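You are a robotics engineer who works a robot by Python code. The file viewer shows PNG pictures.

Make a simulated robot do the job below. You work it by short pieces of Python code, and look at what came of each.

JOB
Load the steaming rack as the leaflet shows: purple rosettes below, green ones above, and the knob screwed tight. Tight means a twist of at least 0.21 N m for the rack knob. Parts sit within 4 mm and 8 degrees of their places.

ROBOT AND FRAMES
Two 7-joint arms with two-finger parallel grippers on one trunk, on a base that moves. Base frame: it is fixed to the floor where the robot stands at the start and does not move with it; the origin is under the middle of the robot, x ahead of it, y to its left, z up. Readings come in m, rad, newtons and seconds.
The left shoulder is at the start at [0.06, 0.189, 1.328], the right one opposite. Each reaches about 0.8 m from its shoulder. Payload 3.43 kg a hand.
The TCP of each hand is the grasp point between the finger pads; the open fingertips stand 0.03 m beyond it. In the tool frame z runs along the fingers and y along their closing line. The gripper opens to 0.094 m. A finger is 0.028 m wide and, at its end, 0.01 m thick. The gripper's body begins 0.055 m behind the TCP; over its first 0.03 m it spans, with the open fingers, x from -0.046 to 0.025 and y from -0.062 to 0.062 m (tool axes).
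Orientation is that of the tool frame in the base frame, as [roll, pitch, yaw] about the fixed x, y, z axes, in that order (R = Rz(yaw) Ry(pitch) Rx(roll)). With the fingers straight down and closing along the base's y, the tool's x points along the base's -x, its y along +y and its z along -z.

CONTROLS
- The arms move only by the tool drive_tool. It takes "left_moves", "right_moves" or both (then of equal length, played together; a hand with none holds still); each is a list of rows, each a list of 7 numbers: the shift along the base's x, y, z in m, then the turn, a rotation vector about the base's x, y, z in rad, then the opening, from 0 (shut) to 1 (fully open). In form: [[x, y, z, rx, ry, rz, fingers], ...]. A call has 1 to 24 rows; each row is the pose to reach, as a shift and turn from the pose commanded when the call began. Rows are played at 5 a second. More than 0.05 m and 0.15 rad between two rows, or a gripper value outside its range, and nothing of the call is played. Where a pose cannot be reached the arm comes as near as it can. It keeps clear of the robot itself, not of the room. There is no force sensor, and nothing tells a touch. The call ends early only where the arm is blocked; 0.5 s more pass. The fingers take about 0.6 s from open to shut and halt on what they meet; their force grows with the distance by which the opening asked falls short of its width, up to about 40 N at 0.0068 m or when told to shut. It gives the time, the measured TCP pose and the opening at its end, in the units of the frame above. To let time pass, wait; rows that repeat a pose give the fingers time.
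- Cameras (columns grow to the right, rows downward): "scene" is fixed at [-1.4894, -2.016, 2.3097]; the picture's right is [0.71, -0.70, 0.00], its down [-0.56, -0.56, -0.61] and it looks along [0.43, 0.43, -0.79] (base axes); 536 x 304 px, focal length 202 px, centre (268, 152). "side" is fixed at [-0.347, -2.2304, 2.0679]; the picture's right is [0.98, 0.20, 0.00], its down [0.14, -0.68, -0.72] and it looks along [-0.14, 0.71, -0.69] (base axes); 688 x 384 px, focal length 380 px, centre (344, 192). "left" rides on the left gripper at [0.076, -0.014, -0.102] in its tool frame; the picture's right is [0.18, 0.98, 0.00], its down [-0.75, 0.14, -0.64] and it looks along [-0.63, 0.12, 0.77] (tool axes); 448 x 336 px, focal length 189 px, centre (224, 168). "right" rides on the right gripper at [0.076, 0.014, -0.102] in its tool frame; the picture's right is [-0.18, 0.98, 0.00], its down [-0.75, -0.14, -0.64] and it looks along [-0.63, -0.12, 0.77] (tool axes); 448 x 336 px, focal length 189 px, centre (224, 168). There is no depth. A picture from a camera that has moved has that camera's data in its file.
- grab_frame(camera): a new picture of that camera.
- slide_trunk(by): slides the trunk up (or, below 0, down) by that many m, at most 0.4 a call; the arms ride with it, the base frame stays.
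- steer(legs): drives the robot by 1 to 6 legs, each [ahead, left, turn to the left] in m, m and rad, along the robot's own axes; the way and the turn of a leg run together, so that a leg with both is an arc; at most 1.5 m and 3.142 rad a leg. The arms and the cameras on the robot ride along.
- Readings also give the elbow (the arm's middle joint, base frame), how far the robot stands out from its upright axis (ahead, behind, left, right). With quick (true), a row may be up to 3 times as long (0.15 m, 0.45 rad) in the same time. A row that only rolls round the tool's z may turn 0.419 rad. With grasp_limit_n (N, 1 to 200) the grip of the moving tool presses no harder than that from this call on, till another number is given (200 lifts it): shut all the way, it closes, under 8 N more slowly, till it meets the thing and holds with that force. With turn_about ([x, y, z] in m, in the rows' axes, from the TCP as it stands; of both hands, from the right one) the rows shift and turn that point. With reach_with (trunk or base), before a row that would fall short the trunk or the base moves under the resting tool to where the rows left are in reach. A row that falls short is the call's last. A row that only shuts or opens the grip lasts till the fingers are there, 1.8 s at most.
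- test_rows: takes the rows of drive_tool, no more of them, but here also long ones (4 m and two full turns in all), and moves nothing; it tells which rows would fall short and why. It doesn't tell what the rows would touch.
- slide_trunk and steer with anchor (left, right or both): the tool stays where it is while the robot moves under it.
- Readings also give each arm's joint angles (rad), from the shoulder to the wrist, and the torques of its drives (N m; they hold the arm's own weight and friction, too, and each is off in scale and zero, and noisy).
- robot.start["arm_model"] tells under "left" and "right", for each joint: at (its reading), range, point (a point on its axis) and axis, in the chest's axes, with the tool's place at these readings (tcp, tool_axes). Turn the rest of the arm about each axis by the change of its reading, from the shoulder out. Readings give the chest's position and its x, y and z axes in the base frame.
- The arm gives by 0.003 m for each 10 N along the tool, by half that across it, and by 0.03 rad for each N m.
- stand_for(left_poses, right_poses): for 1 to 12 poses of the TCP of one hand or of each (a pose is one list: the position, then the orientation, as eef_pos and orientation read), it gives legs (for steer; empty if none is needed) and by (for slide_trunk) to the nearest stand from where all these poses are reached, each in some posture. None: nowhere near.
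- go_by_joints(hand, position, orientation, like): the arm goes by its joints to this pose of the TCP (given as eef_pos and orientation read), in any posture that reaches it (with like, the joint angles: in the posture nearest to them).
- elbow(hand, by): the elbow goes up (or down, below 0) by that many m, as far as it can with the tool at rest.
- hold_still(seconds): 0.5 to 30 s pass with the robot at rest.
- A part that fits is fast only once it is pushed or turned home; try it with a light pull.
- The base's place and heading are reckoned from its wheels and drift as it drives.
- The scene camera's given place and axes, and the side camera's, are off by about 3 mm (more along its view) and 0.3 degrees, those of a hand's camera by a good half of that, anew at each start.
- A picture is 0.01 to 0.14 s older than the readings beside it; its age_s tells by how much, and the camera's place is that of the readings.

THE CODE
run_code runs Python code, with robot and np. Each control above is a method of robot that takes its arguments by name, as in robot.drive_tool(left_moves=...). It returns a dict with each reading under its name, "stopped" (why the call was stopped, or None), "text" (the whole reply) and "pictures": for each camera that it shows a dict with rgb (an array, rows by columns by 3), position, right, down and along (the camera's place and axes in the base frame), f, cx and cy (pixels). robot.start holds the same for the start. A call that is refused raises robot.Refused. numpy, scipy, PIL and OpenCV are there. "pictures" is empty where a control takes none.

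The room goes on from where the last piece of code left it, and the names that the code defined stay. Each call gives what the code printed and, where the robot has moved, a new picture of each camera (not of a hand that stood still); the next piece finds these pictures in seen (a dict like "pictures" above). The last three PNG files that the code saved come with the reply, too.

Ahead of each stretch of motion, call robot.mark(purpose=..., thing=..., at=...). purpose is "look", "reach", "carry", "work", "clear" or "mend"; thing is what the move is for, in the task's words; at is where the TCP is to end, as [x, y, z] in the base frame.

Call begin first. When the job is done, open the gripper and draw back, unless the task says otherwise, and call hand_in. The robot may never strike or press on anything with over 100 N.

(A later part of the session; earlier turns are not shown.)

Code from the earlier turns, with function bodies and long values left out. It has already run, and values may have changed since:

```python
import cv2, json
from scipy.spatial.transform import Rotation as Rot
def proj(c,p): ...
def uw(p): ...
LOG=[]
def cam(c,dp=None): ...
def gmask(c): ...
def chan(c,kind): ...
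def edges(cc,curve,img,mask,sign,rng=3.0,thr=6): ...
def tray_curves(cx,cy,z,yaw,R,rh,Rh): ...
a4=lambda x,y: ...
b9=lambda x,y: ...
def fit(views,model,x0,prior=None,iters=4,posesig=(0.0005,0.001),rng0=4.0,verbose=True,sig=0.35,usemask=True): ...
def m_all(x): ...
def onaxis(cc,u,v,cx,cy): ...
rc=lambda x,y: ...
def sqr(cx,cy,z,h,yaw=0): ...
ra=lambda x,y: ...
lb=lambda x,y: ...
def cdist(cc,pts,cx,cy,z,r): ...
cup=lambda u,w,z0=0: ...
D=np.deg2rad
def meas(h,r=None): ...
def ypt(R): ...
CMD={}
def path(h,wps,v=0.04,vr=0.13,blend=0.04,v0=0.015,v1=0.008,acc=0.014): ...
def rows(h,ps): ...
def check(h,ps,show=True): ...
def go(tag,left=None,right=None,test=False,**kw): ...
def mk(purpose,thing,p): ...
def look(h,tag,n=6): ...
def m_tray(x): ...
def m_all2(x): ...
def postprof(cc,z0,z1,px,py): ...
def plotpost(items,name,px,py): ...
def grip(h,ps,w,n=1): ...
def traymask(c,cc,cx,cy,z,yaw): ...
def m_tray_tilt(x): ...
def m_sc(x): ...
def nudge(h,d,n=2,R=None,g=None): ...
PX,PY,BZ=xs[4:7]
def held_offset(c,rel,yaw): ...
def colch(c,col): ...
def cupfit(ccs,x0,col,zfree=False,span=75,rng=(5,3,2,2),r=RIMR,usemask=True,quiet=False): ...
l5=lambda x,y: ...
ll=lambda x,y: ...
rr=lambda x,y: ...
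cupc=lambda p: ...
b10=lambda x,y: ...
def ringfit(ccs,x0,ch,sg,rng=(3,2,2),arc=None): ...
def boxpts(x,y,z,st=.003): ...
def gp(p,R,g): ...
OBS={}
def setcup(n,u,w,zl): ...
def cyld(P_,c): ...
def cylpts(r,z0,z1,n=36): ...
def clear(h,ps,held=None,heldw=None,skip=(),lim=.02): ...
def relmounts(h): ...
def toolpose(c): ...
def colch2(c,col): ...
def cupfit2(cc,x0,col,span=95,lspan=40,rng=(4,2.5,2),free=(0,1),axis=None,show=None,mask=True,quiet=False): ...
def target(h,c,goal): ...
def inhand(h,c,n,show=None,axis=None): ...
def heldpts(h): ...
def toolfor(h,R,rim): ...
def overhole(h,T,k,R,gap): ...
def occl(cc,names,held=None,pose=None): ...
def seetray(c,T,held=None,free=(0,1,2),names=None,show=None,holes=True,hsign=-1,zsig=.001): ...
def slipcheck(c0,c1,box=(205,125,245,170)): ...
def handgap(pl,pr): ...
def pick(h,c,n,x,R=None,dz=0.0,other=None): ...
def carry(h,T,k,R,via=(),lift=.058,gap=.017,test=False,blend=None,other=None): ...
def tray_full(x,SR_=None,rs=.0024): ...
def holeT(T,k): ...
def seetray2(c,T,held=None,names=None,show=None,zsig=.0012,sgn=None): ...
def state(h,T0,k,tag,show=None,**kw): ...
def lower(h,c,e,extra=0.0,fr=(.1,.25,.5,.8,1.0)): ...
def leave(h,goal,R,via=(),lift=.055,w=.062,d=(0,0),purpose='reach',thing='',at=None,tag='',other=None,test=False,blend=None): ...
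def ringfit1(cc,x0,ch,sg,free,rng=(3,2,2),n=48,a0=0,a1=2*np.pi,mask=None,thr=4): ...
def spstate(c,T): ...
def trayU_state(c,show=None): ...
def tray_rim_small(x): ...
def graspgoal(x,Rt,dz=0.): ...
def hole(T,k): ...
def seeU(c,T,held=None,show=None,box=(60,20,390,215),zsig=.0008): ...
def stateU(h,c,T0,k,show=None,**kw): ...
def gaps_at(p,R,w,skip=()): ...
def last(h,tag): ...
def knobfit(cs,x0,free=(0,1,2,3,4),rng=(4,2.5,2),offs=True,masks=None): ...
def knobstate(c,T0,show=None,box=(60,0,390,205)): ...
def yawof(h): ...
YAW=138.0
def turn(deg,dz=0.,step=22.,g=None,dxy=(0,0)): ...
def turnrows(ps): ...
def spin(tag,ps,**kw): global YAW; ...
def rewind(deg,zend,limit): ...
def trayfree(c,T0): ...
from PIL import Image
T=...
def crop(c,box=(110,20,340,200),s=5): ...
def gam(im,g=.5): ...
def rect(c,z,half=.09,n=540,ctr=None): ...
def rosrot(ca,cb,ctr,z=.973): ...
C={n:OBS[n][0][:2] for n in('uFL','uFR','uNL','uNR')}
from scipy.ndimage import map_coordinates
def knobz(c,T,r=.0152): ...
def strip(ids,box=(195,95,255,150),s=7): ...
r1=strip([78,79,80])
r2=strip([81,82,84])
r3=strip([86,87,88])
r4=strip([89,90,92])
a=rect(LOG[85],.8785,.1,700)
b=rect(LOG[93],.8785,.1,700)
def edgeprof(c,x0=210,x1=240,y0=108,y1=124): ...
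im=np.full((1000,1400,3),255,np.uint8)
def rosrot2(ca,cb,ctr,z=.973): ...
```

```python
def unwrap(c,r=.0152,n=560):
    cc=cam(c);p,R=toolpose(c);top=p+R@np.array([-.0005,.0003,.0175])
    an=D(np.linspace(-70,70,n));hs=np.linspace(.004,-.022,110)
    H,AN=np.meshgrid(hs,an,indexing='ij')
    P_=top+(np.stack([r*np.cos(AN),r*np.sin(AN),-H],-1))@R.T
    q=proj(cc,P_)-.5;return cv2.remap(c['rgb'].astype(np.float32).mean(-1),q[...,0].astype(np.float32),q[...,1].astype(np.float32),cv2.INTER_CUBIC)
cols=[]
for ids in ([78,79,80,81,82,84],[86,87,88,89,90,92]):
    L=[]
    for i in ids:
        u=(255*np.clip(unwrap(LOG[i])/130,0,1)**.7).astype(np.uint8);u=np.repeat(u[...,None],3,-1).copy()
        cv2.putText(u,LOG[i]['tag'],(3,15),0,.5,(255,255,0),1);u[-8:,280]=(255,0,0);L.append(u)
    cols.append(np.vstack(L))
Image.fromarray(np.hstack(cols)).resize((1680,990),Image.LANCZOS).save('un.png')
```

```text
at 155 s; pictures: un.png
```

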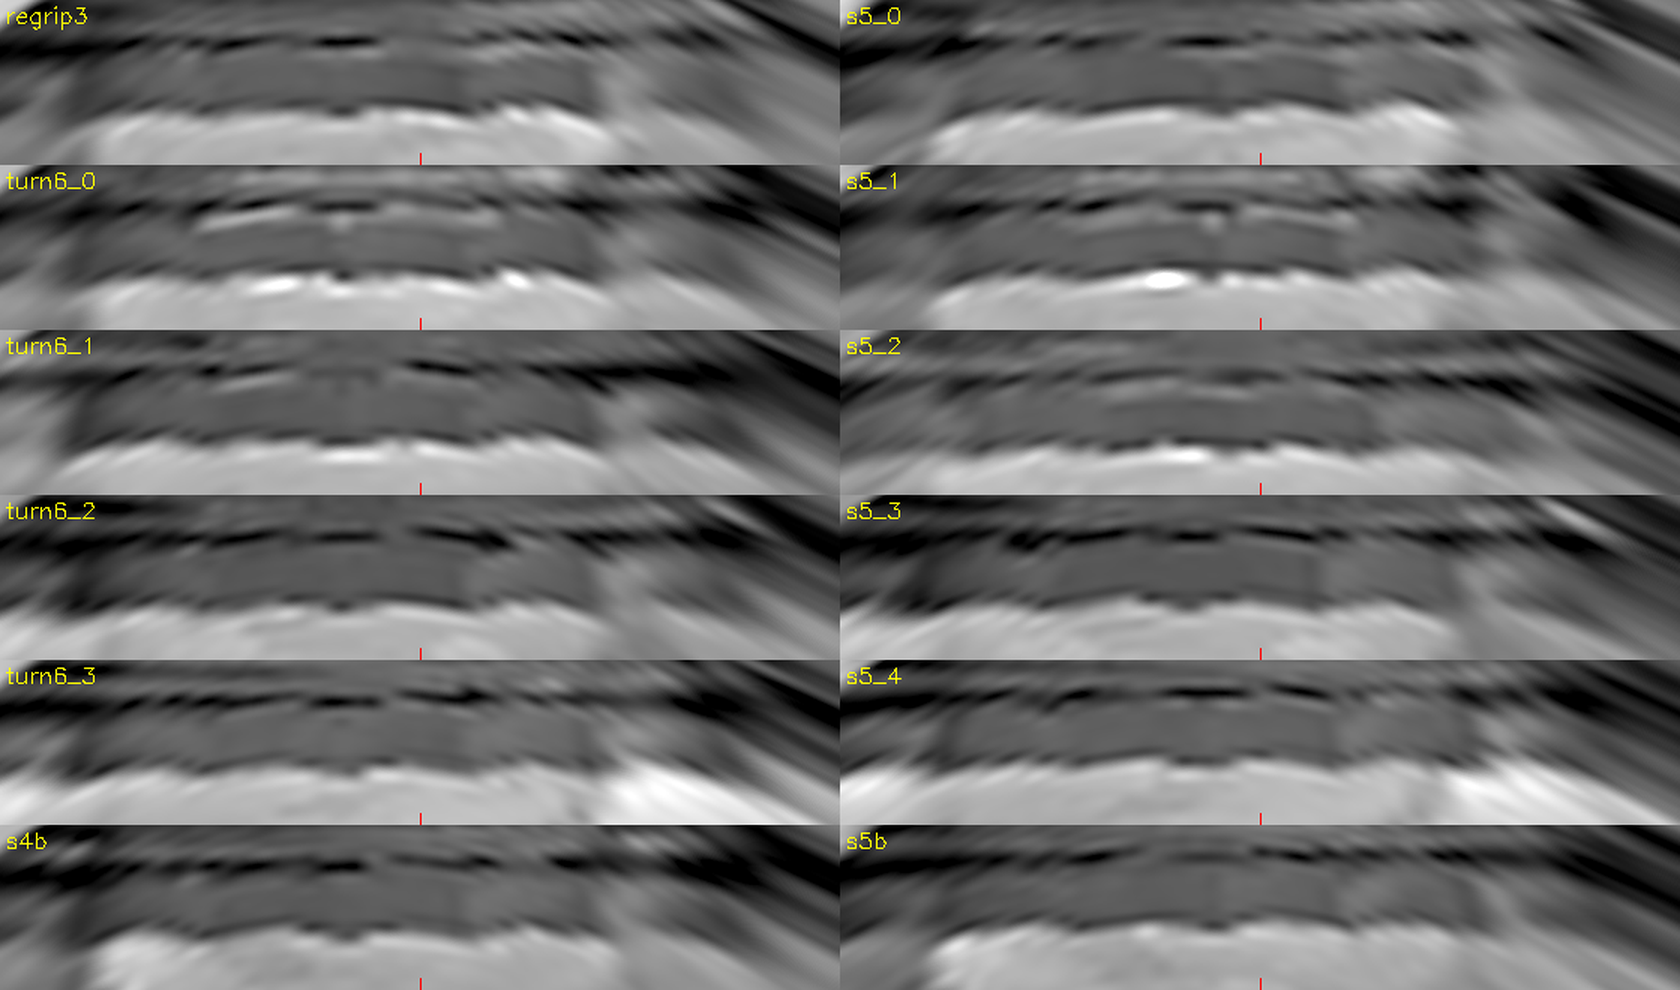

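```python
def phase(c,show=None):
    u=unwrap(c);an=np.linspace(-70,70,560);lo=u[45:100]
    e=np.array([np.clip((lo[:,k]-lo[:8,k].mean())/(lo[-12:,k].mean()-lo[:8,k].mean()+1e-6),0,1).sum() for k in range(560)])
    m=(an>-45)&(an<20);X=np.c_[np.ones(m.sum()),an[m],an[m]**2,np.cos(D(an[m])*16),np.sin(D(an[m])*16)]
    k=np.linalg.lstsq(X,-e[m],rcond=None)[0];return round(float(np.rad2deg(np.arctan2(k[4],k[3]))/16),1),round(float(np.hypot(k[3],k[4])),2)
print([(LOG[i]['tag'],phase(LOG[i])) for i in [78,79,80,81,82,84,86,87,88,89,90,92]])
p,R,g=CMD['left']
ps=[(p,R,0.)]+turn(-7,dz=-.001,step=3.5)
r=spin('snug1',ps,grasp_limit_n=24)
c=look('left','snug1',6);T=trayfree(c,T);print(phase(c))
```

```text
[('regrip3', (8.5, 2.63)), ('turn6_0', (8.7, 2.21)), ('turn6_1', (9.0, 2.52)), ('turn6_2', (9.4, 3.0)), ('turn6_3', (8.7, 2.99)), ('s4b', (9.1, 3.91)), ('s5_0', (-7.2, 2.76)), ('s5_1', (-6.7, 2.28)), ('s5_2', (-3.6, 2.78)), ('s5_3', (10.2, 3.51)), ('s5_4', (-9.2, 2.85)), ('s5b', (-7.3, 3.22))]
snug1 t 155.7 at [0.6199 0.008  0.9948] err mm [-1.8 -0.3  2.5] yaw cmd -194.0 ypt [166.08   0.23  -0.15] w 0.0302 j7 -2.96 tau [-0.1, -19.89, -10.67, -7.0, -0.22, -0.61, -0.09]
snug1 left camera says tool at [0.6198 0.0088 0.9947] [166.11   0.23  -0.16]
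  trayU [0.6195 0.0087 0.9407] yaw,tilts deg [-2.15  0.18  0.45]
  tool above tray mm 53.94
(8.4, 3.12)
at 156 s; pictures: scene, left, side
```

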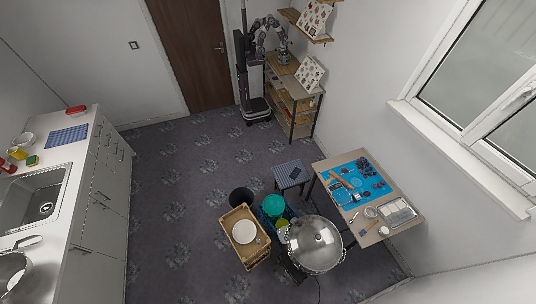

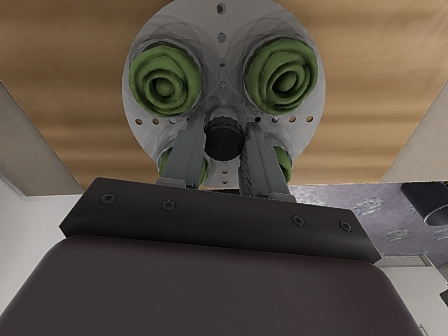

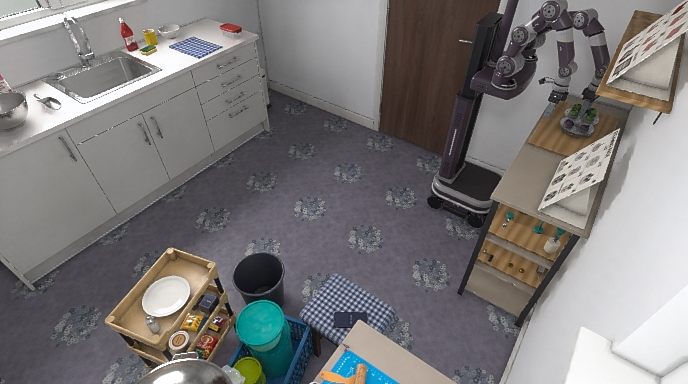

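```python
p,R,g=CMD['left'];go_=.0375/.094
pz=np.array([0.6213,0.0083,0.9950])
mk('work','rack knob',(0.6213,0.0083,0.9955))
r=spin('open',[(pz,R,go_)])
assert r['left_gripper_width']>.035
ps=turn(104,dz=.0005,step=23.5);n=len(ps)
ps=[(q+[0,0,.004*np.sin(np.pi*(i+1)/n)**.6 if i<n-1 else 0],R_,g_) for i,(q,R_,g_) in enumerate(ps)]
r=spin('rewind',ps+[(ps[-1][0],ps[-1][1],0.)],grasp_limit_n=36)
c=look('left','f0',6);T=trayfree(c,T);ph0=phase(c);print(ph0)
r=spin('f1',turn(-10,dz=-.001))
c=look('left','f1',6);T=trayfree(c,T);print(phase(c))
```

```text
open t 156.5 at [0.6203 0.0075 0.9955] err mm [-1.  -0.8  0.5] yaw cmd -194.0 ypt [165.97   0.29  -0.09] w 0.0376 j7 -2.962 tau [-0.05, -20.63, -10.54, -5.79, 0.0, 0.11, 0.03]
rewind t 158.9 at [0.6208 0.0079 0.996 ] err mm [-0.5 -0.4  0.5] yaw cmd -90.0 ypt [-89.98  -0.     0.09] w 0.0306 j7 -1.148 tau [-0.14, -20.82, -10.89, -6.25, 0.13, 0.29, 0.02]
f0 left camera says tool at [0.6201 0.0085 0.9959] [-89.99  -0.03   0.15]
  trayU [0.6202 0.0074 0.9399] yaw,tilts deg [-2.15  0.28  0.13]
  tool above tray mm 55.95
(-11.0, 3.13)
f1 t 159.6 at [0.6209 0.0079 0.996 ] err mm [-0.4 -0.4  1.5] yaw cmd -100.0 ypt [-99.26  -0.     0.15] w 0.0306 j7 -1.312 tau [-0.68, -19.35, -9.92, -5.56, -0.1, 0.23, -0.18]
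f1 left camera says tool at [0.6198 0.0086 0.9956] [-99.32  -0.02   0.14]
  trayU [0.6198 0.0075 0.9395] yaw,tilts deg [-2.5   0.1   0.19]
  tool above tray mm 56.05
(-11.1, 2.87)
at 160 s; pictures: scene, left, side
```

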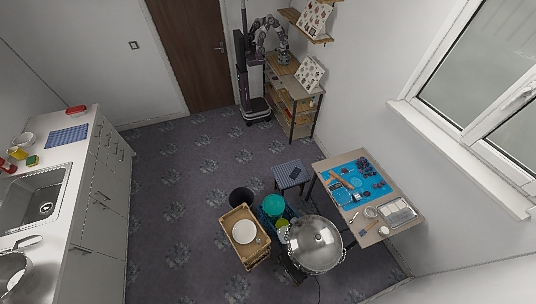

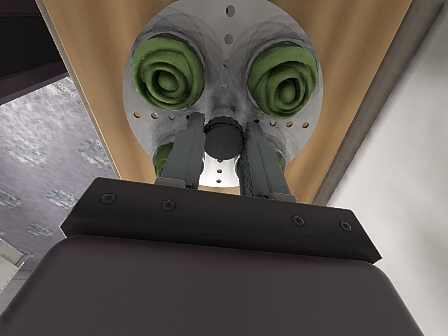

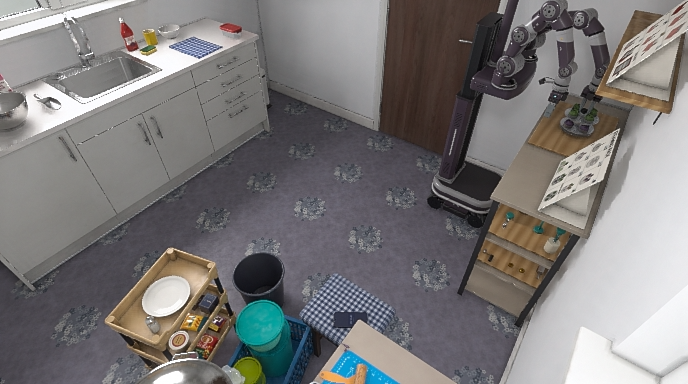

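```python
r=spin('f2',turn(-12))
c=look('left','f2',6);T=trayfree(c,T);print(phase(c))
cr=look('right','f2r',6)
a=rect(LOG[93],.8785,.1,700);b=rect(cr,.8785,.1,700);Image.fromarray(np.hstack([a,b])).save('low.png')
```

```text
f2 t 160.4 at [0.6209 0.0079 0.9959] err mm [-0.4 -0.4  1.4] yaw cmd -112.0 ypt [-111.7     0.11    0.21] w 0.0306 j7 -1.529 tau [-0.25, -19.04, -9.58, -5.38, -0.11, -0.09, -0.2]
f2 left camera says tool at [0.6201 0.0085 0.9955] [-111.73    0.06    0.18]
  trayU [0.6197 0.0075 0.9395] yaw,tilts deg [-3.08 -0.02  0.09]
  tool above tray mm 56.05
(-10.8, 3.01)
f2r right camera says tool at [ 0.4791 -0.2393  1.0607] [ 0.07 -0.06 -0.02]
at 160 s; pictures: scene, left, side, low.png
```

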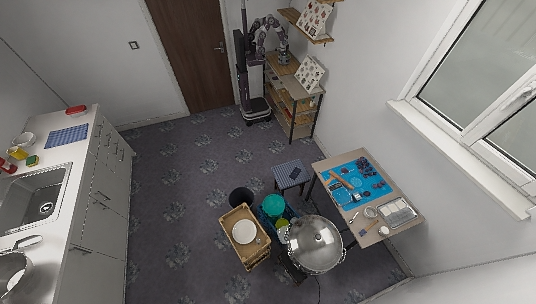

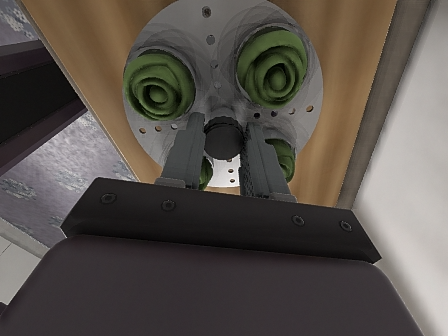

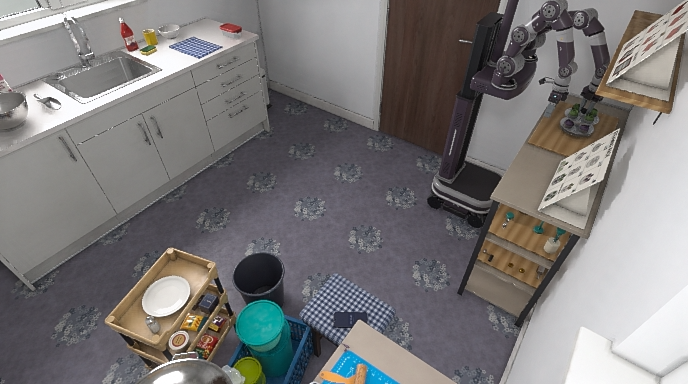

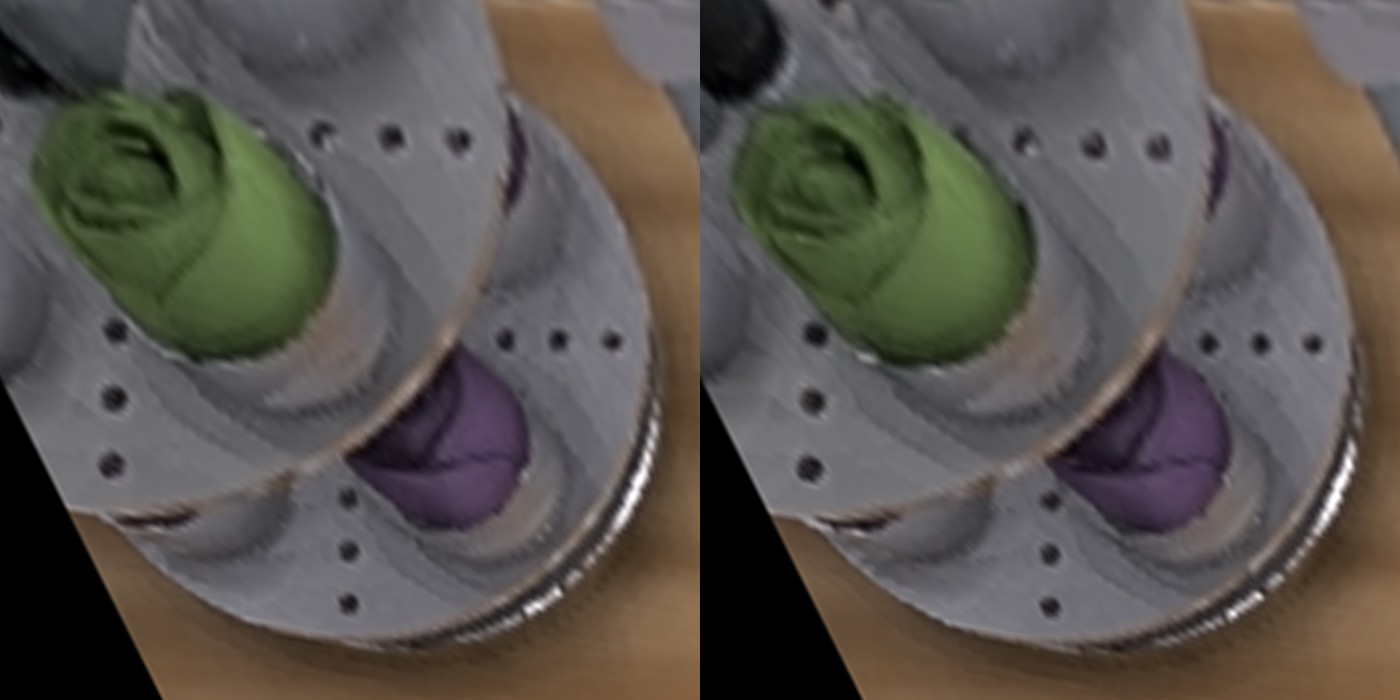

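```python
for i in range(3):
    r=spin('f%d'%(3+i),turn(-16))
    c=look('left','f%d'%(3+i),6);T=trayfree(c,T);ph=phase(c);print(ph)
    slip=abs((ph[0]+10.9+11.25)%22.5-11.25)
    if r['left_joint torques'][6]<-.31 or T[3]<D(-4.3) or slip>2.5: break
cr=look('right','f5r',6)
a=rect(LOG[93],.8785,.1,700);b=rect(cr,.8785,.1,700);Image.fromarray(np.hstack([a,b])).save('low.png')
```

```text
f3 t 161.1 at [0.6209 0.0078 0.9959] err mm [-0.4 -0.5  1.4] yaw cmd -128.0 ypt [-127.45   -0.      0.21] w 0.0306 j7 -1.805 tau [-0.92, -17.79, -9.12, -4.17, -0.32, 0.75, -0.23]
f3 left camera says tool at [0.6201 0.0087 0.9952] [-127.48    0.01    0.17]
  trayU [0.6197 0.0078 0.9391] yaw,tilts deg [-3.45 -0.08  0.2 ]
  tool above tray mm 56.09
(-10.7, 2.98)
f4 t 161.9 at [0.6209 0.0077 0.9959] err mm [-0.4 -0.6  1.4] yaw cmd -144.0 ypt [-143.67   -0.11    0.21] w 0.0306 j7 -2.089 tau [-0.89, -18.45, -8.62, -3.5, -0.14, 0.58, -0.19]
f4 left camera says tool at [0.6202 0.0084 0.9956] [-143.73   -0.1     0.23]
  trayU [0.6196 0.0077 0.9394] yaw,tilts deg [-4.13  0.3   0.03]
  tool above tray mm 56.18
(-11.0, 2.92)
f5 t 162.6 at [0.6202 0.0082 0.9961] err mm [-1.1 -0.1  1.6] yaw cmd -160.0 ypt [-159.65    0.11   -0.03] w 0.0302 j7 -2.365 tau [1.81, -20.43, -10.88, -5.69, -0.61, 0.17, -0.06]
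f5 left camera says tool at [0.6196 0.0091 0.9952] [-159.59    0.1    -0.06]
  trayU [0.6197 0.009  0.9395] yaw,tilts deg [-4.43  0.13  0.17]
  tool above tray mm 55.70
(-1.8, 2.31)
f5r right camera says tool at [ 0.4793 -0.2395  1.0605] [ 0.1  -0.12  0.07]
at 163 s; pictures: scene, left, side, low.png
```

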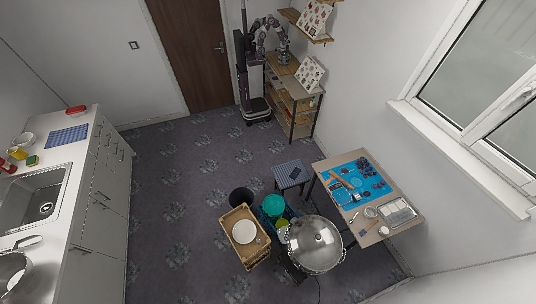

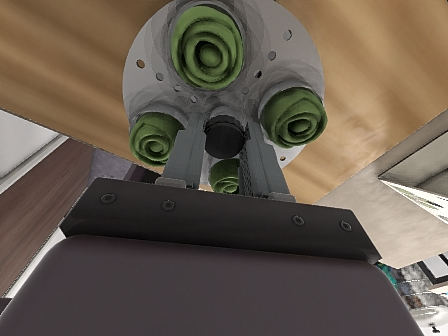

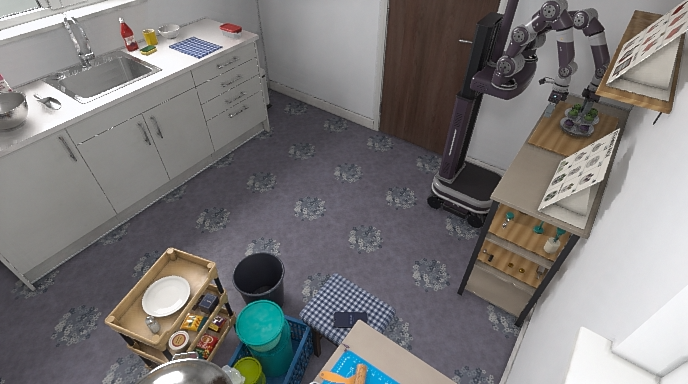

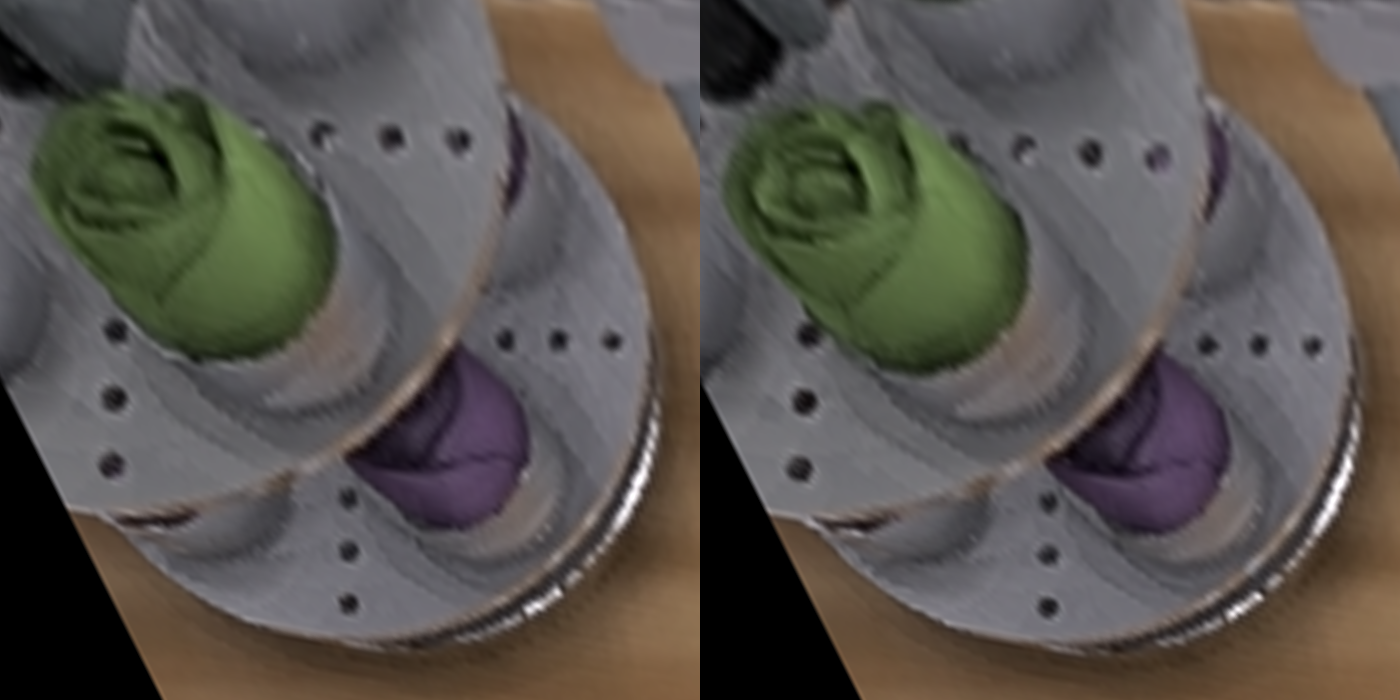

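```python
def step(tag,deg,**kw):
    global T
    ps=turn(deg,**{k:kw.pop(k) for k in('dz','dxy') if k in kw})
    r=spin(tag,ps,**kw);c=look('left',tag,6);T=trayfree(c,T);ph=phase(c)
    y=ypt(toolpose(c)[1])[0]
    print('   phase',ph,'lag deg %.2f'%((y-YAW+180)%360-180),'knob angle mod 22.5: %.1f'%((y-ph[0])%22.5),'j7 tau',r['left_joint torques'][6])
    return r,ph[0]
for l in LOG:
    if l['hand']=='left' and l['tag'] in('s5_0','s5_1','s5_2','s5_3','s5_4','s5b','snug1','f0','f1','f2','f3','f4','f5'):
        y=ypt(toolpose(l)[1])[0];print(l['tag'],'%.1f'%y,phase(l),'knob %.1f'%((y-phase(l)[0])%22.5))
r,ph=step('g1',-8,dxy=(-.0006,-.0002),dz=.0007,grasp_limit_n=200)
```

```text
s5_0 138.2 (-7.2, 2.76) knob 10.4
s5_1 73.2 (-6.7, 2.28) knob 12.4
s5_2 7.9 (-3.6, 2.78) knob 11.5
s5_3 -57.2 (10.2, 3.51) knob 0.1
s5_4 -121.9 (-9.2, 2.85) knob 22.3
s5b 173.0 (-7.3, 3.22) knob 0.3
snug1 166.1 (8.4, 3.12) knob 0.2
f0 -90.0 (-11.0, 3.13) knob 11.0
f1 -99.3 (-11.1, 2.87) knob 1.8
f2 -111.7 (-10.8, 3.01) knob 11.6
f3 -127.5 (-10.7, 2.98) knob 18.2
f4 -143.7 (-11.0, 2.92) knob 2.3
f5 -159.6 (-1.8, 2.31) knob 22.2
g1 t 163.2 at [0.6202 0.0083 0.996 ] err mm [-0.5  0.2  0.8] yaw cmd -168.0 ypt [-167.33    0.17   -0.03] w 0.0301 j7 -2.501 tau [-0.54, -21.38, -10.85, -6.2, -0.33, -0.15, -0.22]
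g1 left camera says tool at [0.6197 0.0089 0.995 ] [-167.37    0.15   -0.09]
  trayU [0.6197 0.0089 0.9392] yaw,tilts deg [-4.68  0.03 -0.07]
  tool above tray mm 55.79
   phase (-4.1, 2.49) lag deg 0.63 knob angle mod 22.5: 16.7 j7 tau -0.22
at 163 s; pictures: scene, left, side
```

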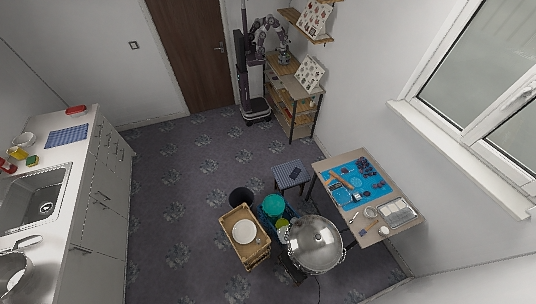

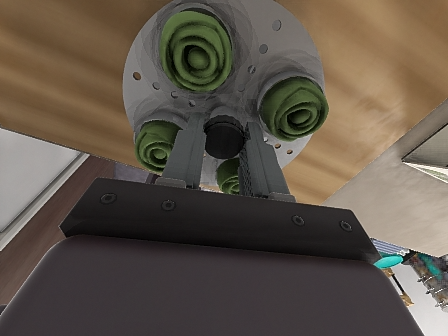

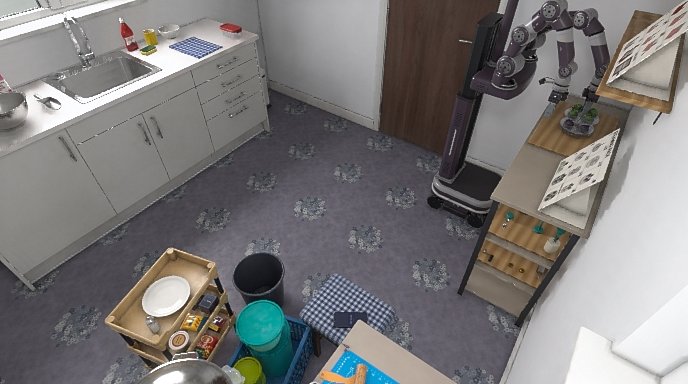

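```python
last=-4.1
for i in range(3):
    r,ph=step('g%d'%(2+i),-8)
    slip=abs((ph-last+11.25)%22.5-11.25);last=ph
    if r['left_joint torques'][6]<-.30 or T[3]<D(-5.6) or slip>4: break
```

```text
g2 t 163.7 at [0.6201 0.0083 0.996 ] err mm [-0.6  0.2  0.8] yaw cmd -176.0 ypt [-175.24    0.11   -0.03] w 0.0299 j7 -2.637 tau [-0.84, -22.05, -10.59, -6.23, -0.43, -0.14, -0.24]
g2 left camera says tool at [0.6198 0.009  0.9957] [-175.25    0.18   -0.05]
  trayU [0.6199 0.0089 0.9399] yaw,tilts deg [-4.98  0.07 -0.06]
  tool above tray mm 55.72
   phase (-4.8, 3.0) lag deg 0.75 knob angle mod 22.5: 9.6 j7 tau -0.24
g3 t 164.2 at [0.62   0.0085 0.996 ] err mm [-0.7  0.4  0.8] yaw cmd -184.0 ypt [176.57  -0.    -0.09] w 0.03 j7 -2.779 tau [-0.49, -21.17, -10.98, -6.46, -0.31, -0.08, -0.24]
g3 left camera says tool at [0.6198 0.0093 0.996 ] [176.56  -0.04  -0.08]
  trayU [0.62   0.0093 0.9403] yaw,tilts deg [-5.11  0.1   0.28]
  tool above tray mm 55.68
   phase (-5.0, 2.82) lag deg 0.56 knob angle mod 22.5: 1.6 j7 tau -0.24
g4 t 164.7 at [0.6201 0.0085 0.996 ] err mm [-0.6  0.4  0.8] yaw cmd -192.0 ypt [168.83  -0.06  -0.15] w 0.03 j7 -2.913 tau [-0.74, -21.16, -10.97, -6.22, -0.24, -0.07, -0.3]
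g4 left camera says tool at [0.619  0.0091 0.9954] [168.86   0.06  -0.13]
  trayU [0.6193 0.009  0.9396] yaw,tilts deg [-5.16  0.1   0.33]
  tool above tray mm 55.77
   phase (-5.0, 3.01) lag deg 0.86 knob angle mod 22.5: 16.4 j7 tau -0.3
at 165 s; pictures: scene, left, side
```

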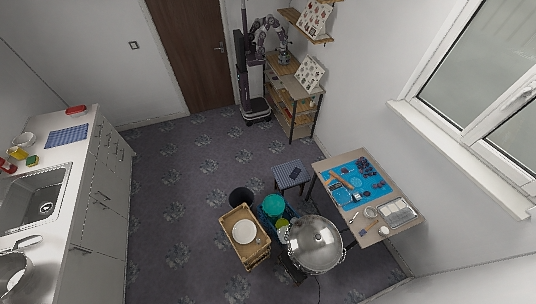

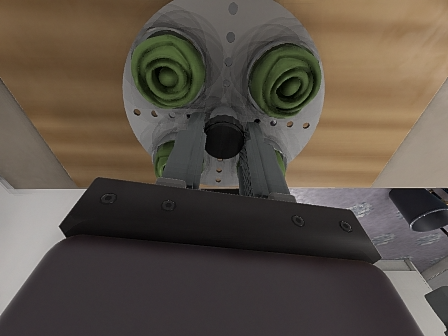

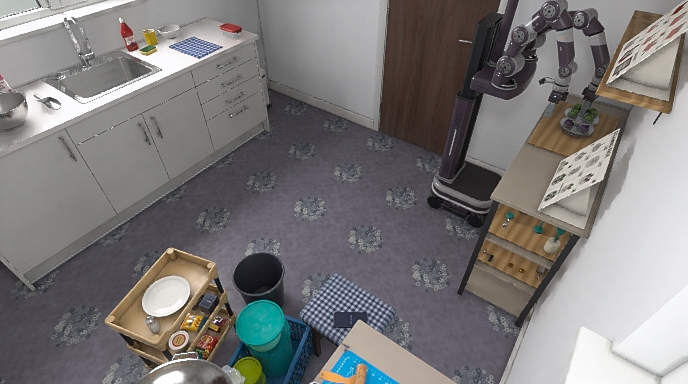

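```python
print([(i,l.get('tag'),l.get('hand')) for i,l in enumerate(LOG)][:36])
L=[]
for i,l in enumerate(LOG[:45]):
    if l.get('hand') not in('left','right'): continue
    cc=cam(l);P_=np.array([PX,PY,.945]);d=P_-cc['position'];z=d@cc['along'];q=proj(cc,P_)
    if z>0 and 10<q[0]<438 and 10<q[1]<210: print(i,l['tag'],q.round(0),'dist %.3f'%np.linalg.norm(d),'az %.1f'%np.rad2deg(np.arctan2(d[1],d[0])),'el %.1f'%np.rad2deg(np.arctan2(-d[2],np.hypot(*d[:2]))))
```

```text
[(0, 'start', 'left'), (1, 'start', 'right'), (2, 'stand', 'left'), (3, 'stand', 'right'), (4, 'low', 'left'), (5, 'low', 'right'), (6, 'overtrayL', 'left'), (7, 'griptrayL', 'left'), (8, 'trayoverpost', 'left'), (9, 'align', 'left'), (10, 'pilot', 'left'), (11, 'enter', 'left'), (12, 'seated', 'left'), (13, 'tray1 free', 'left'), (14, 'over p', 'left'), (15, 'over pA', 'right'), (16, 'grip p', 'left'), (17, 'grip pA', 'right'), (18, 'p over FL', 'left'), (19, 'p enter', 'left'), (20, 'p released', 'left'), (21, 'over spacer', 'left'), (22, 'pA over NL', 'right'), (23, 'pA seat', 'right'), (24, 'pA released', 'right'), (25, 'over pB', 'right'), (26, 'grip pB', 'right'), (27, 'pB over FR', 'right'), (28, 'pB seat', 'right'), (29, 'over pC', 'right'), (30, 'grip pC', 'right'), (31, 'pC over NR', 'right'), (32, 'pC seat', 'right'), (33, 'over spacer', 'left'), (34, 'grip spacer', 'left'), (35, 'over trayR', 'right')]
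0 start [ 87. 152.] dist 0.517 az -16.6 el 41.6
1 start [270. 202.] dist 0.471 az 31.0 el 38.3
2 stand [210. 128.] dist 0.389 az 1.7 el 61.9
3 stand [411. 148.] dist 0.494 az 49.5 el 36.3
4 low [204. 180.] dist 0.268 az 1.6 el 46.3
8 trayoverpost [227. 112.] dist 0.192 az 12.8 el 66.9
9 align [222. 113.] dist 0.187 az 9.2 el 66.6
10 pilot [224. 118.] dist 0.173 az 10.7 el 65.0
11 enter [224. 124.] dist 0.167 az 10.0 el 63.3
12 seated [222. 186.] dist 0.106 az 9.5 el 44.8
13 tray1 free [222. 188.] dist 0.107 az 9.6 el 44.2
18 p over FL [155. 100.] dist 0.097 az -34.4 el 62.8
19 p enter [146. 107.] dist 0.086 az -35.9 el 60.1
20 p released [141. 111.] dist 0.083 az -36.4 el 58.3
27 pB over FR [251.  87.] dist 0.092 az -7.0 el 71.6
28 pB seat [261.  95.] dist 0.077 az -1.2 el 68.7
36 spacer over post [222. 107.] dist 0.205 az 9.3 el 68.2
38 spacer enter [223. 119.] dist 0.179 az 9.6 el 64.7
39 spacer seat [223. 151.] dist 0.133 az 9.9 el 55.3
40 spacer free [222. 152.] dist 0.134 az 9.9 el 55.1
41 trayU over post [224. 115.] dist 0.189 az -10.8 el 65.7
43 trayU enter [225. 129.] dist 0.163 az -9.4 el 61.2
44 trayU free [223. 138.] dist 0.152 az -10.9 el 58.8
at 165 s; pictures: none, as the robot has not moved
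```

```python
def sq(z,h,yaw,ctr=(PX,PY)):
    a=D(yaw)+D(np.array([45,135,225,315,405]));return np.c_[ctr[0]+h*2**.5*np.cos(a),ctr[1]+h*2**.5*np.sin(a),np.full(5,z)]
L=[]
for i in (13,18,19,20,27,28):
    a=rect(LOG[i],.9555,.016,500);a=(255*(a/255.)**.8).astype(np.uint8).copy();cv2.putText(a,LOG[i]['tag'],(3,20),0,.6,(255,255,0),1);L.append(a)
Image.fromarray(np.vstack([np.hstack(L[:3]),np.hstack(L[3:])])).save('post.png')
L=[]
for i,z in ((13,.8965),(12,.8965),(44,.958),(43,.958),(40,.9365),(14,.8965)):
    a=rect(LOG[i],z,.02,500);a=(255*(a/255.)**.8).astype(np.uint8).copy();cv2.putText(a,LOG[i]['tag'],(3,20),0,.6,(255,255,0),1);L.append(a)
Image.fromarray(np.vstack([np.hstack(L[:3]),np.hstack(L[3:])])).save('post2.png')
Image.fromarray(rect(LOG[4],.856,.16,1000)).save('post3.png')
```

```text
at 165 s; pictures: post.png, post2.png, post3.png
```

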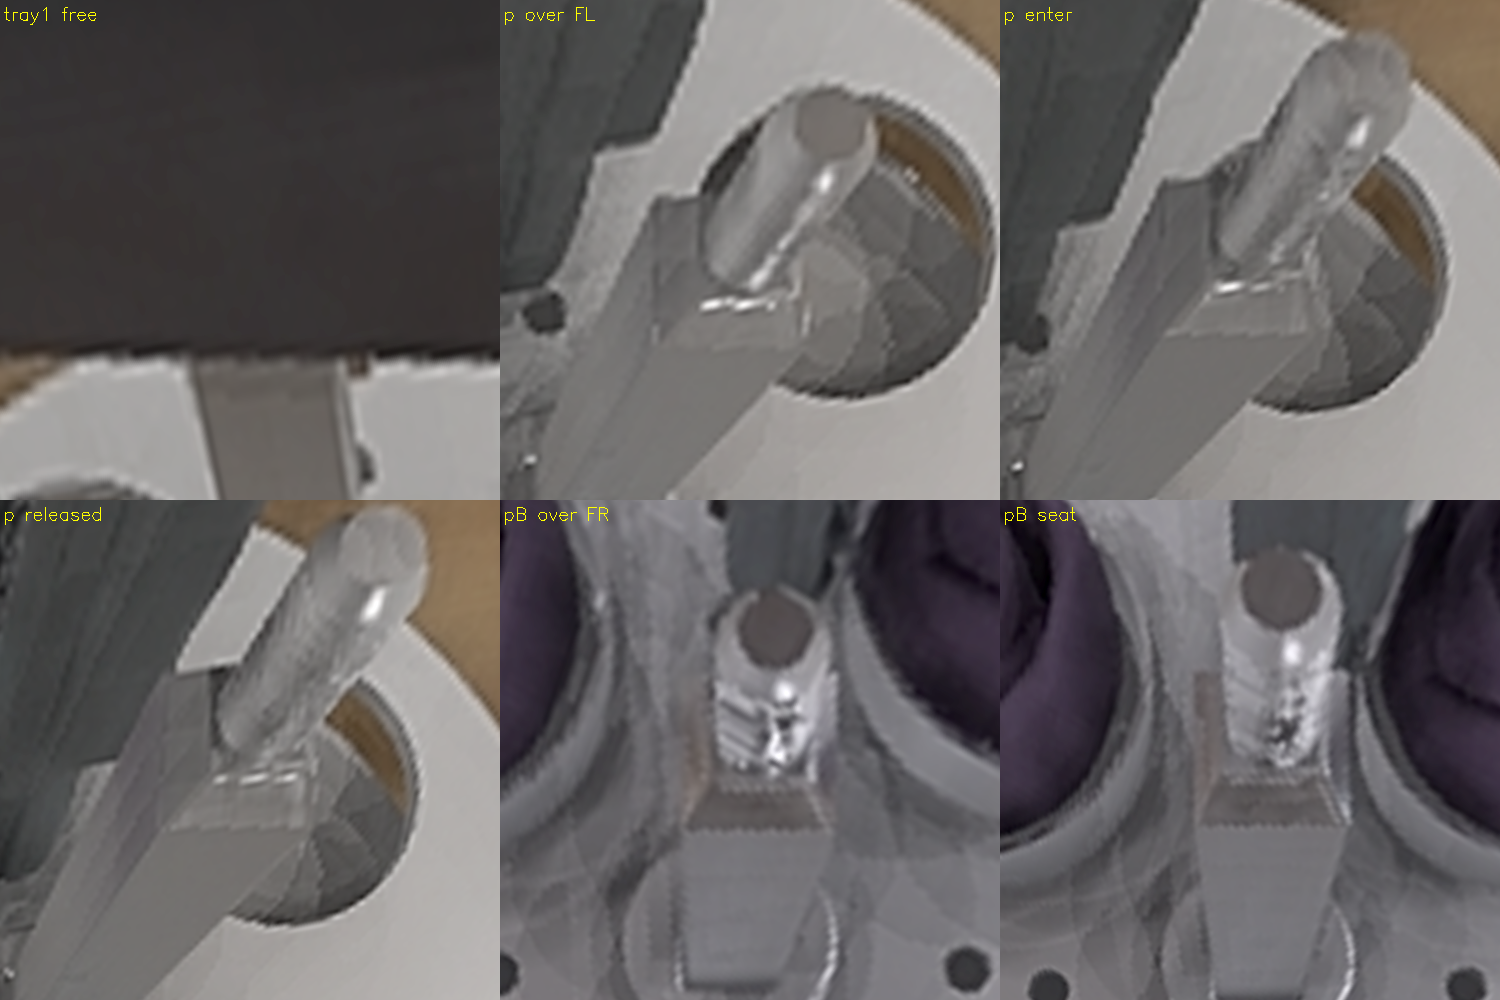

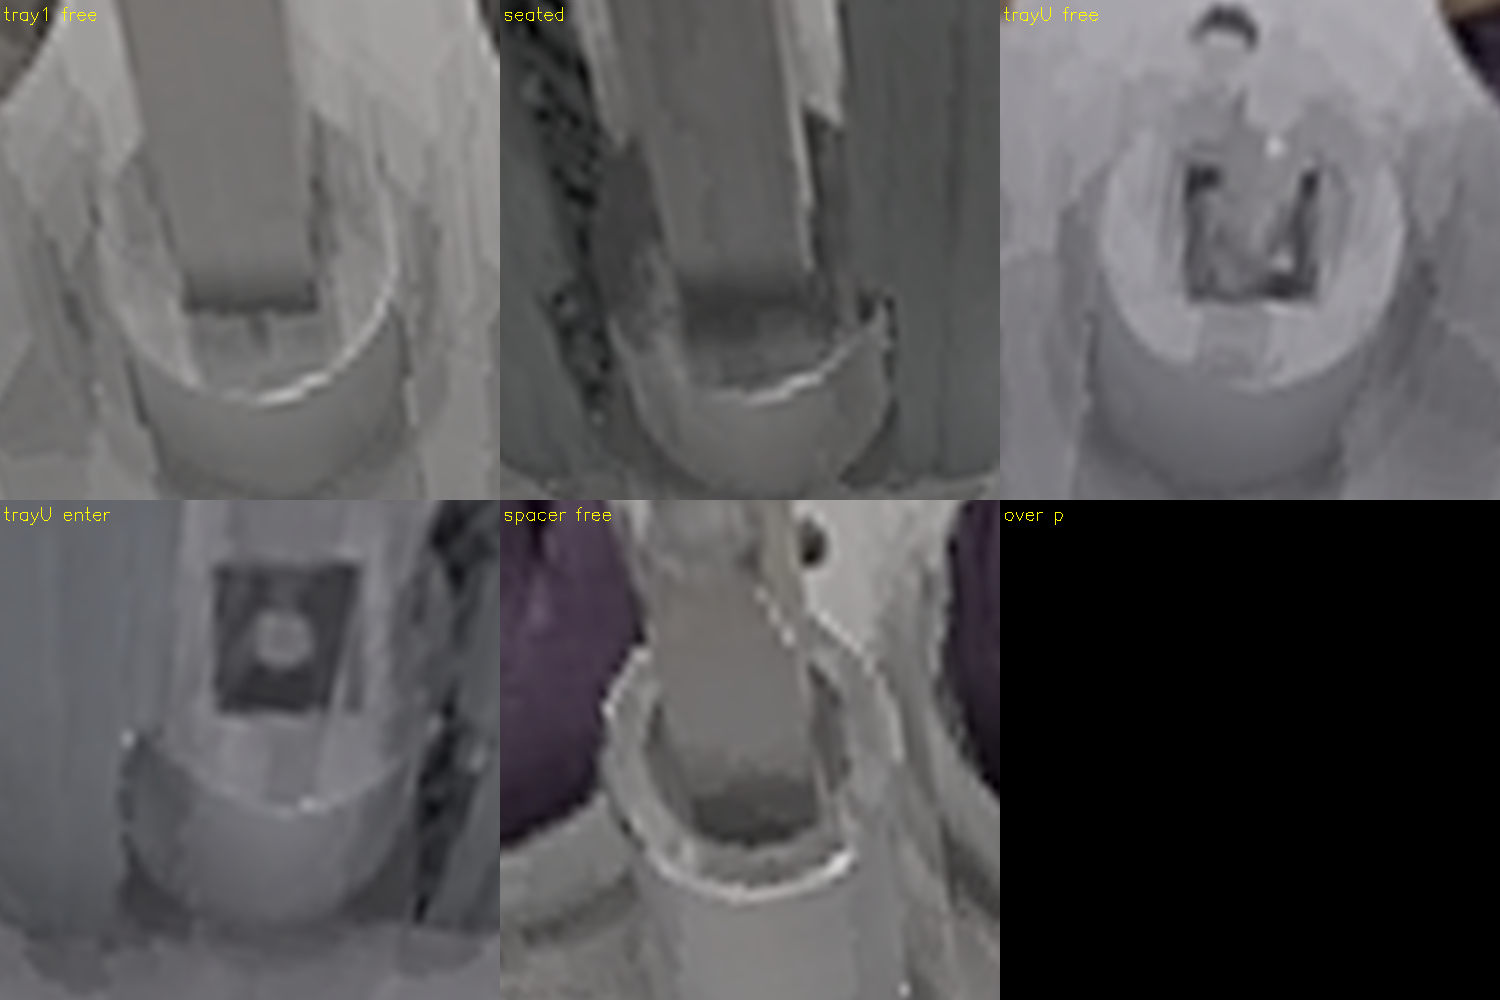

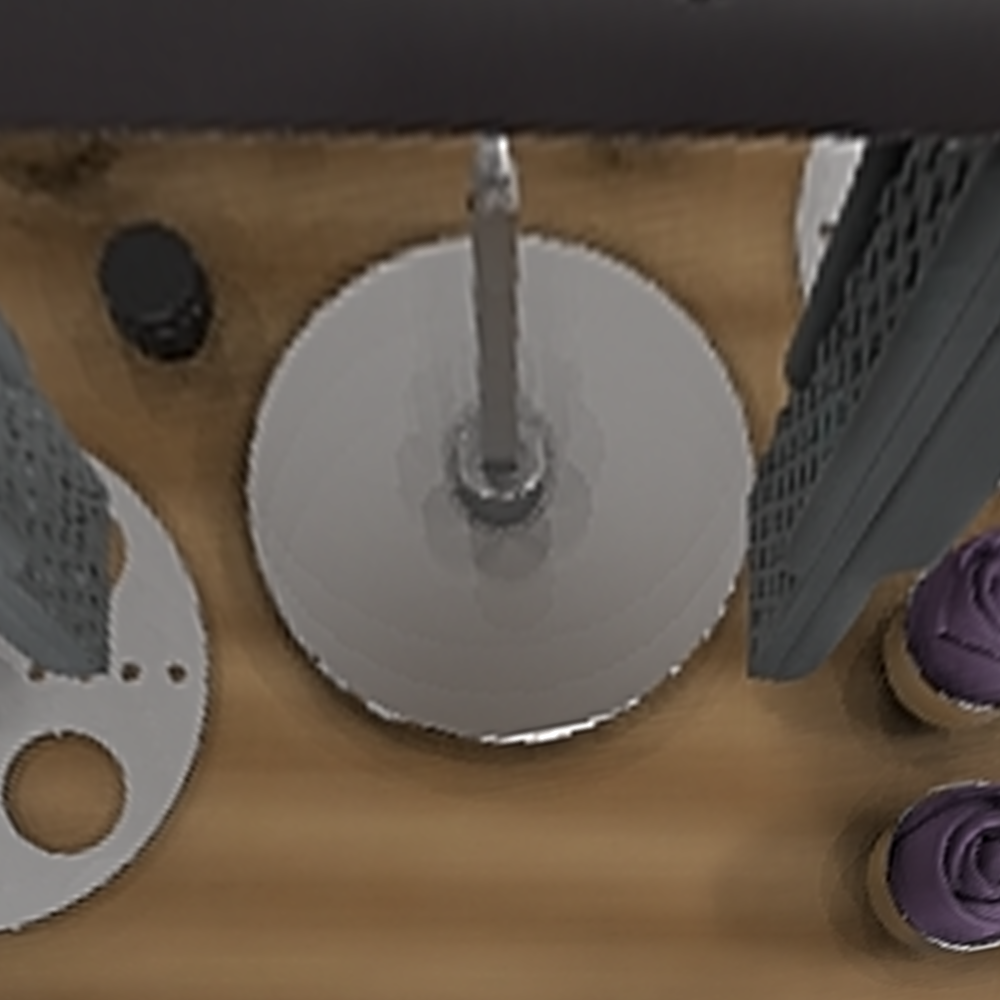

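```python
p,R,g=CMD['left'];go_=.0375/.094
pz=np.array([p[0],p[1],0.9957])
mk('work','rack knob',pz)
r=spin('open',[(pz,R,go_)])
assert r['left_gripper_width']>.035
ps=turn(77,step=23.5);n=len(ps)
ps=[(q+[0,0,.003*np.sin(np.pi*(i+1)/n)**.6 if i<n-1 else 0],R_,g_) for i,(q,R_,g_) in enumerate(ps)]
r=spin('rewind',ps+[ps[-1],(ps[-1][0],ps[-1][1],0.)])
c=look('left','h0',6);T=trayfree(c,T);last=phase(c)[0];print('phase',last,'knob %.1f'%((ypt(toolpose(c)[1])[0]-last)%22.5))
for i in range(3):
    r=spin('h%d'%(i+1),turn(-24,step=6.))
    c=look('left','h%d'%(i+1),6);T=trayfree(c,T);ph=phase(c)[0];y=ypt(toolpose(c)[1])[0]
    print('   phase',ph,'lag %.2f'%((y-YAW+180)%360-180),'knob %.1f'%((y-ph)%22.5),'j7 tau',r['left_joint torques'][6])
    slip=abs((ph-last+11.25)%22.5-11.25);last=ph
    if r['left_joint torques'][6]<-.34 or r['left_joint torques'][6]>-.15 or T[3]<D(-6) or slip>4: break
```

```text
open t 165.6 at [0.6199 0.0076 0.996 ] err mm [-0.8 -0.5  0.3] yaw cmd -192.0 ypt [168.2    0.11  -0.26] w 0.0369 j7 -2.922 tau [-0.08, -20.68, -10.53, -5.88, -0.02, 0.11, 0.04]
rewind t 167.7 at [0.6213 0.0071 0.9969] err mm [ 0.6 -1.   1.2] yaw cmd -115.0 ypt [-115.02    0.11    0.03] w 0.0308 j7 -1.59 tau [0.66, -19.05, -9.63, -4.56, -0.27, 0.54, -0.01]
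h0 left camera says tool at [0.6198 0.0079 0.9968] [-115.02    0.13   -0.02]
  trayU [0.62   0.008  0.9402] yaw,tilts deg [-4.97 -0.11  0.18]
  tool above tray mm 56.60
phase -9.7 knob 7.2
h1 t 168.9 at [0.6212 0.0075 0.9969] err mm [ 0.5 -0.6  1.2] yaw cmd -139.0 ypt [-138.28    0.11    0.03] w 0.03 j7 -1.997 tau [-0.9, -20.57, -9.22, -4.21, -0.27, 0.47, -0.3]
h1 left camera says tool at [0.6197 0.0083 0.9964] [-138.38    0.08    0.04]
  trayU [0.6199 0.008  0.9397] yaw,tilts deg [-5.19  0.35  0.09]
  tool above tray mm 56.69
   phase -5.3 lag 0.62 knob 1.9 j7 tau -0.3
at 169 s; pictures: scene, left, side
```

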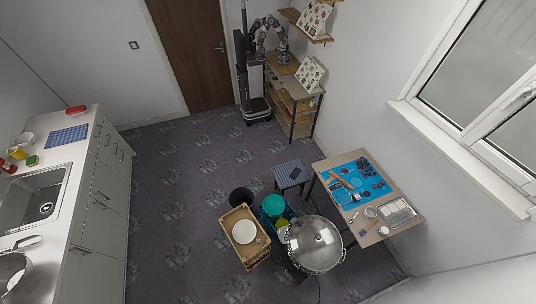

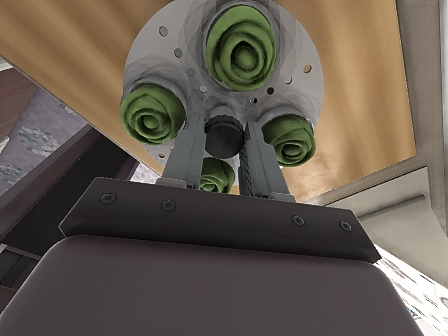

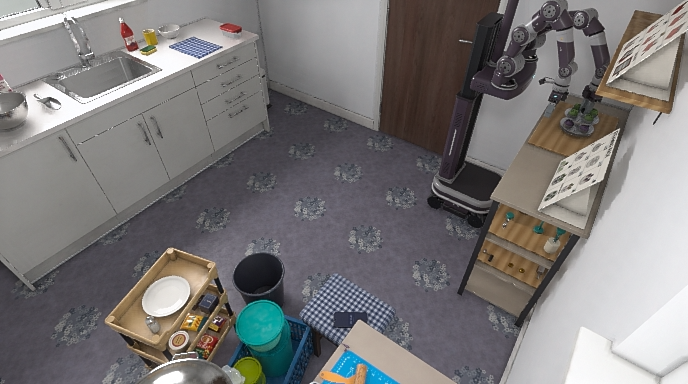

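```python
for i in range(3):
    r=spin('h%d'%(i+2),turn(-15,step=7.5))
    c=look('left','h%d'%(i+2),6);T=trayfree(c,T);ph=phase(c)[0];y=ypt(toolpose(c)[1])[0]
    print('   phase',ph,'lag %.2f'%((y-YAW+180)%360-180),'knob %.1f'%((y-ph)%22.5),'j7 tau',r['left_joint torques'][6])
    slip=abs((ph-last+11.25)%22.5-11.25);last=ph
    if r['left_joint torques'][6]<-.36 or r['left_joint torques'][6]>-.15 or T[3]<D(-6) or slip>3: break
```

```text
h2 t 169.6 at [0.6209 0.0075 0.9968] err mm [ 0.2 -0.6  1.1] yaw cmd -154.0 ypt [-153.06   -0.     -0.03] w 0.03 j7 -2.251 tau [-0.66, -20.09, -9.72, -4.21, -0.39, 0.67, -0.33]
h2 left camera says tool at [0.6201 0.0081 0.9958] [-153.15    0.01    0.01]
  trayU [0.6202 0.0082 0.9393] yaw,tilts deg [-5.4  -0.   -0.13]
  tool above tray mm 56.53
   phase -5.2 lag 0.85 knob 9.6 j7 tau -0.33
h3 t 170.3 at [0.6189 0.0084 0.996 ] err mm [-1.8  0.3  0.3] yaw cmd -169.0 ypt [-168.08    0.06    0.03] w 0.03 j7 -2.515 tau [-0.85, -20.33, -9.53, -4.08, -0.29, 0.47, -0.39]
h3 left camera says tool at [0.6191 0.0093 0.9957] [-168.14    0.03    0.07]
  trayU [0.6193 0.0093 0.9392] yaw,tilts deg [-5.53  0.06 -0.37]
  tool above tray mm 56.52
   phase -5.1 lag 0.86 knob 17.0 j7 tau -0.39
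at 170 s; pictures: scene, left, side
```

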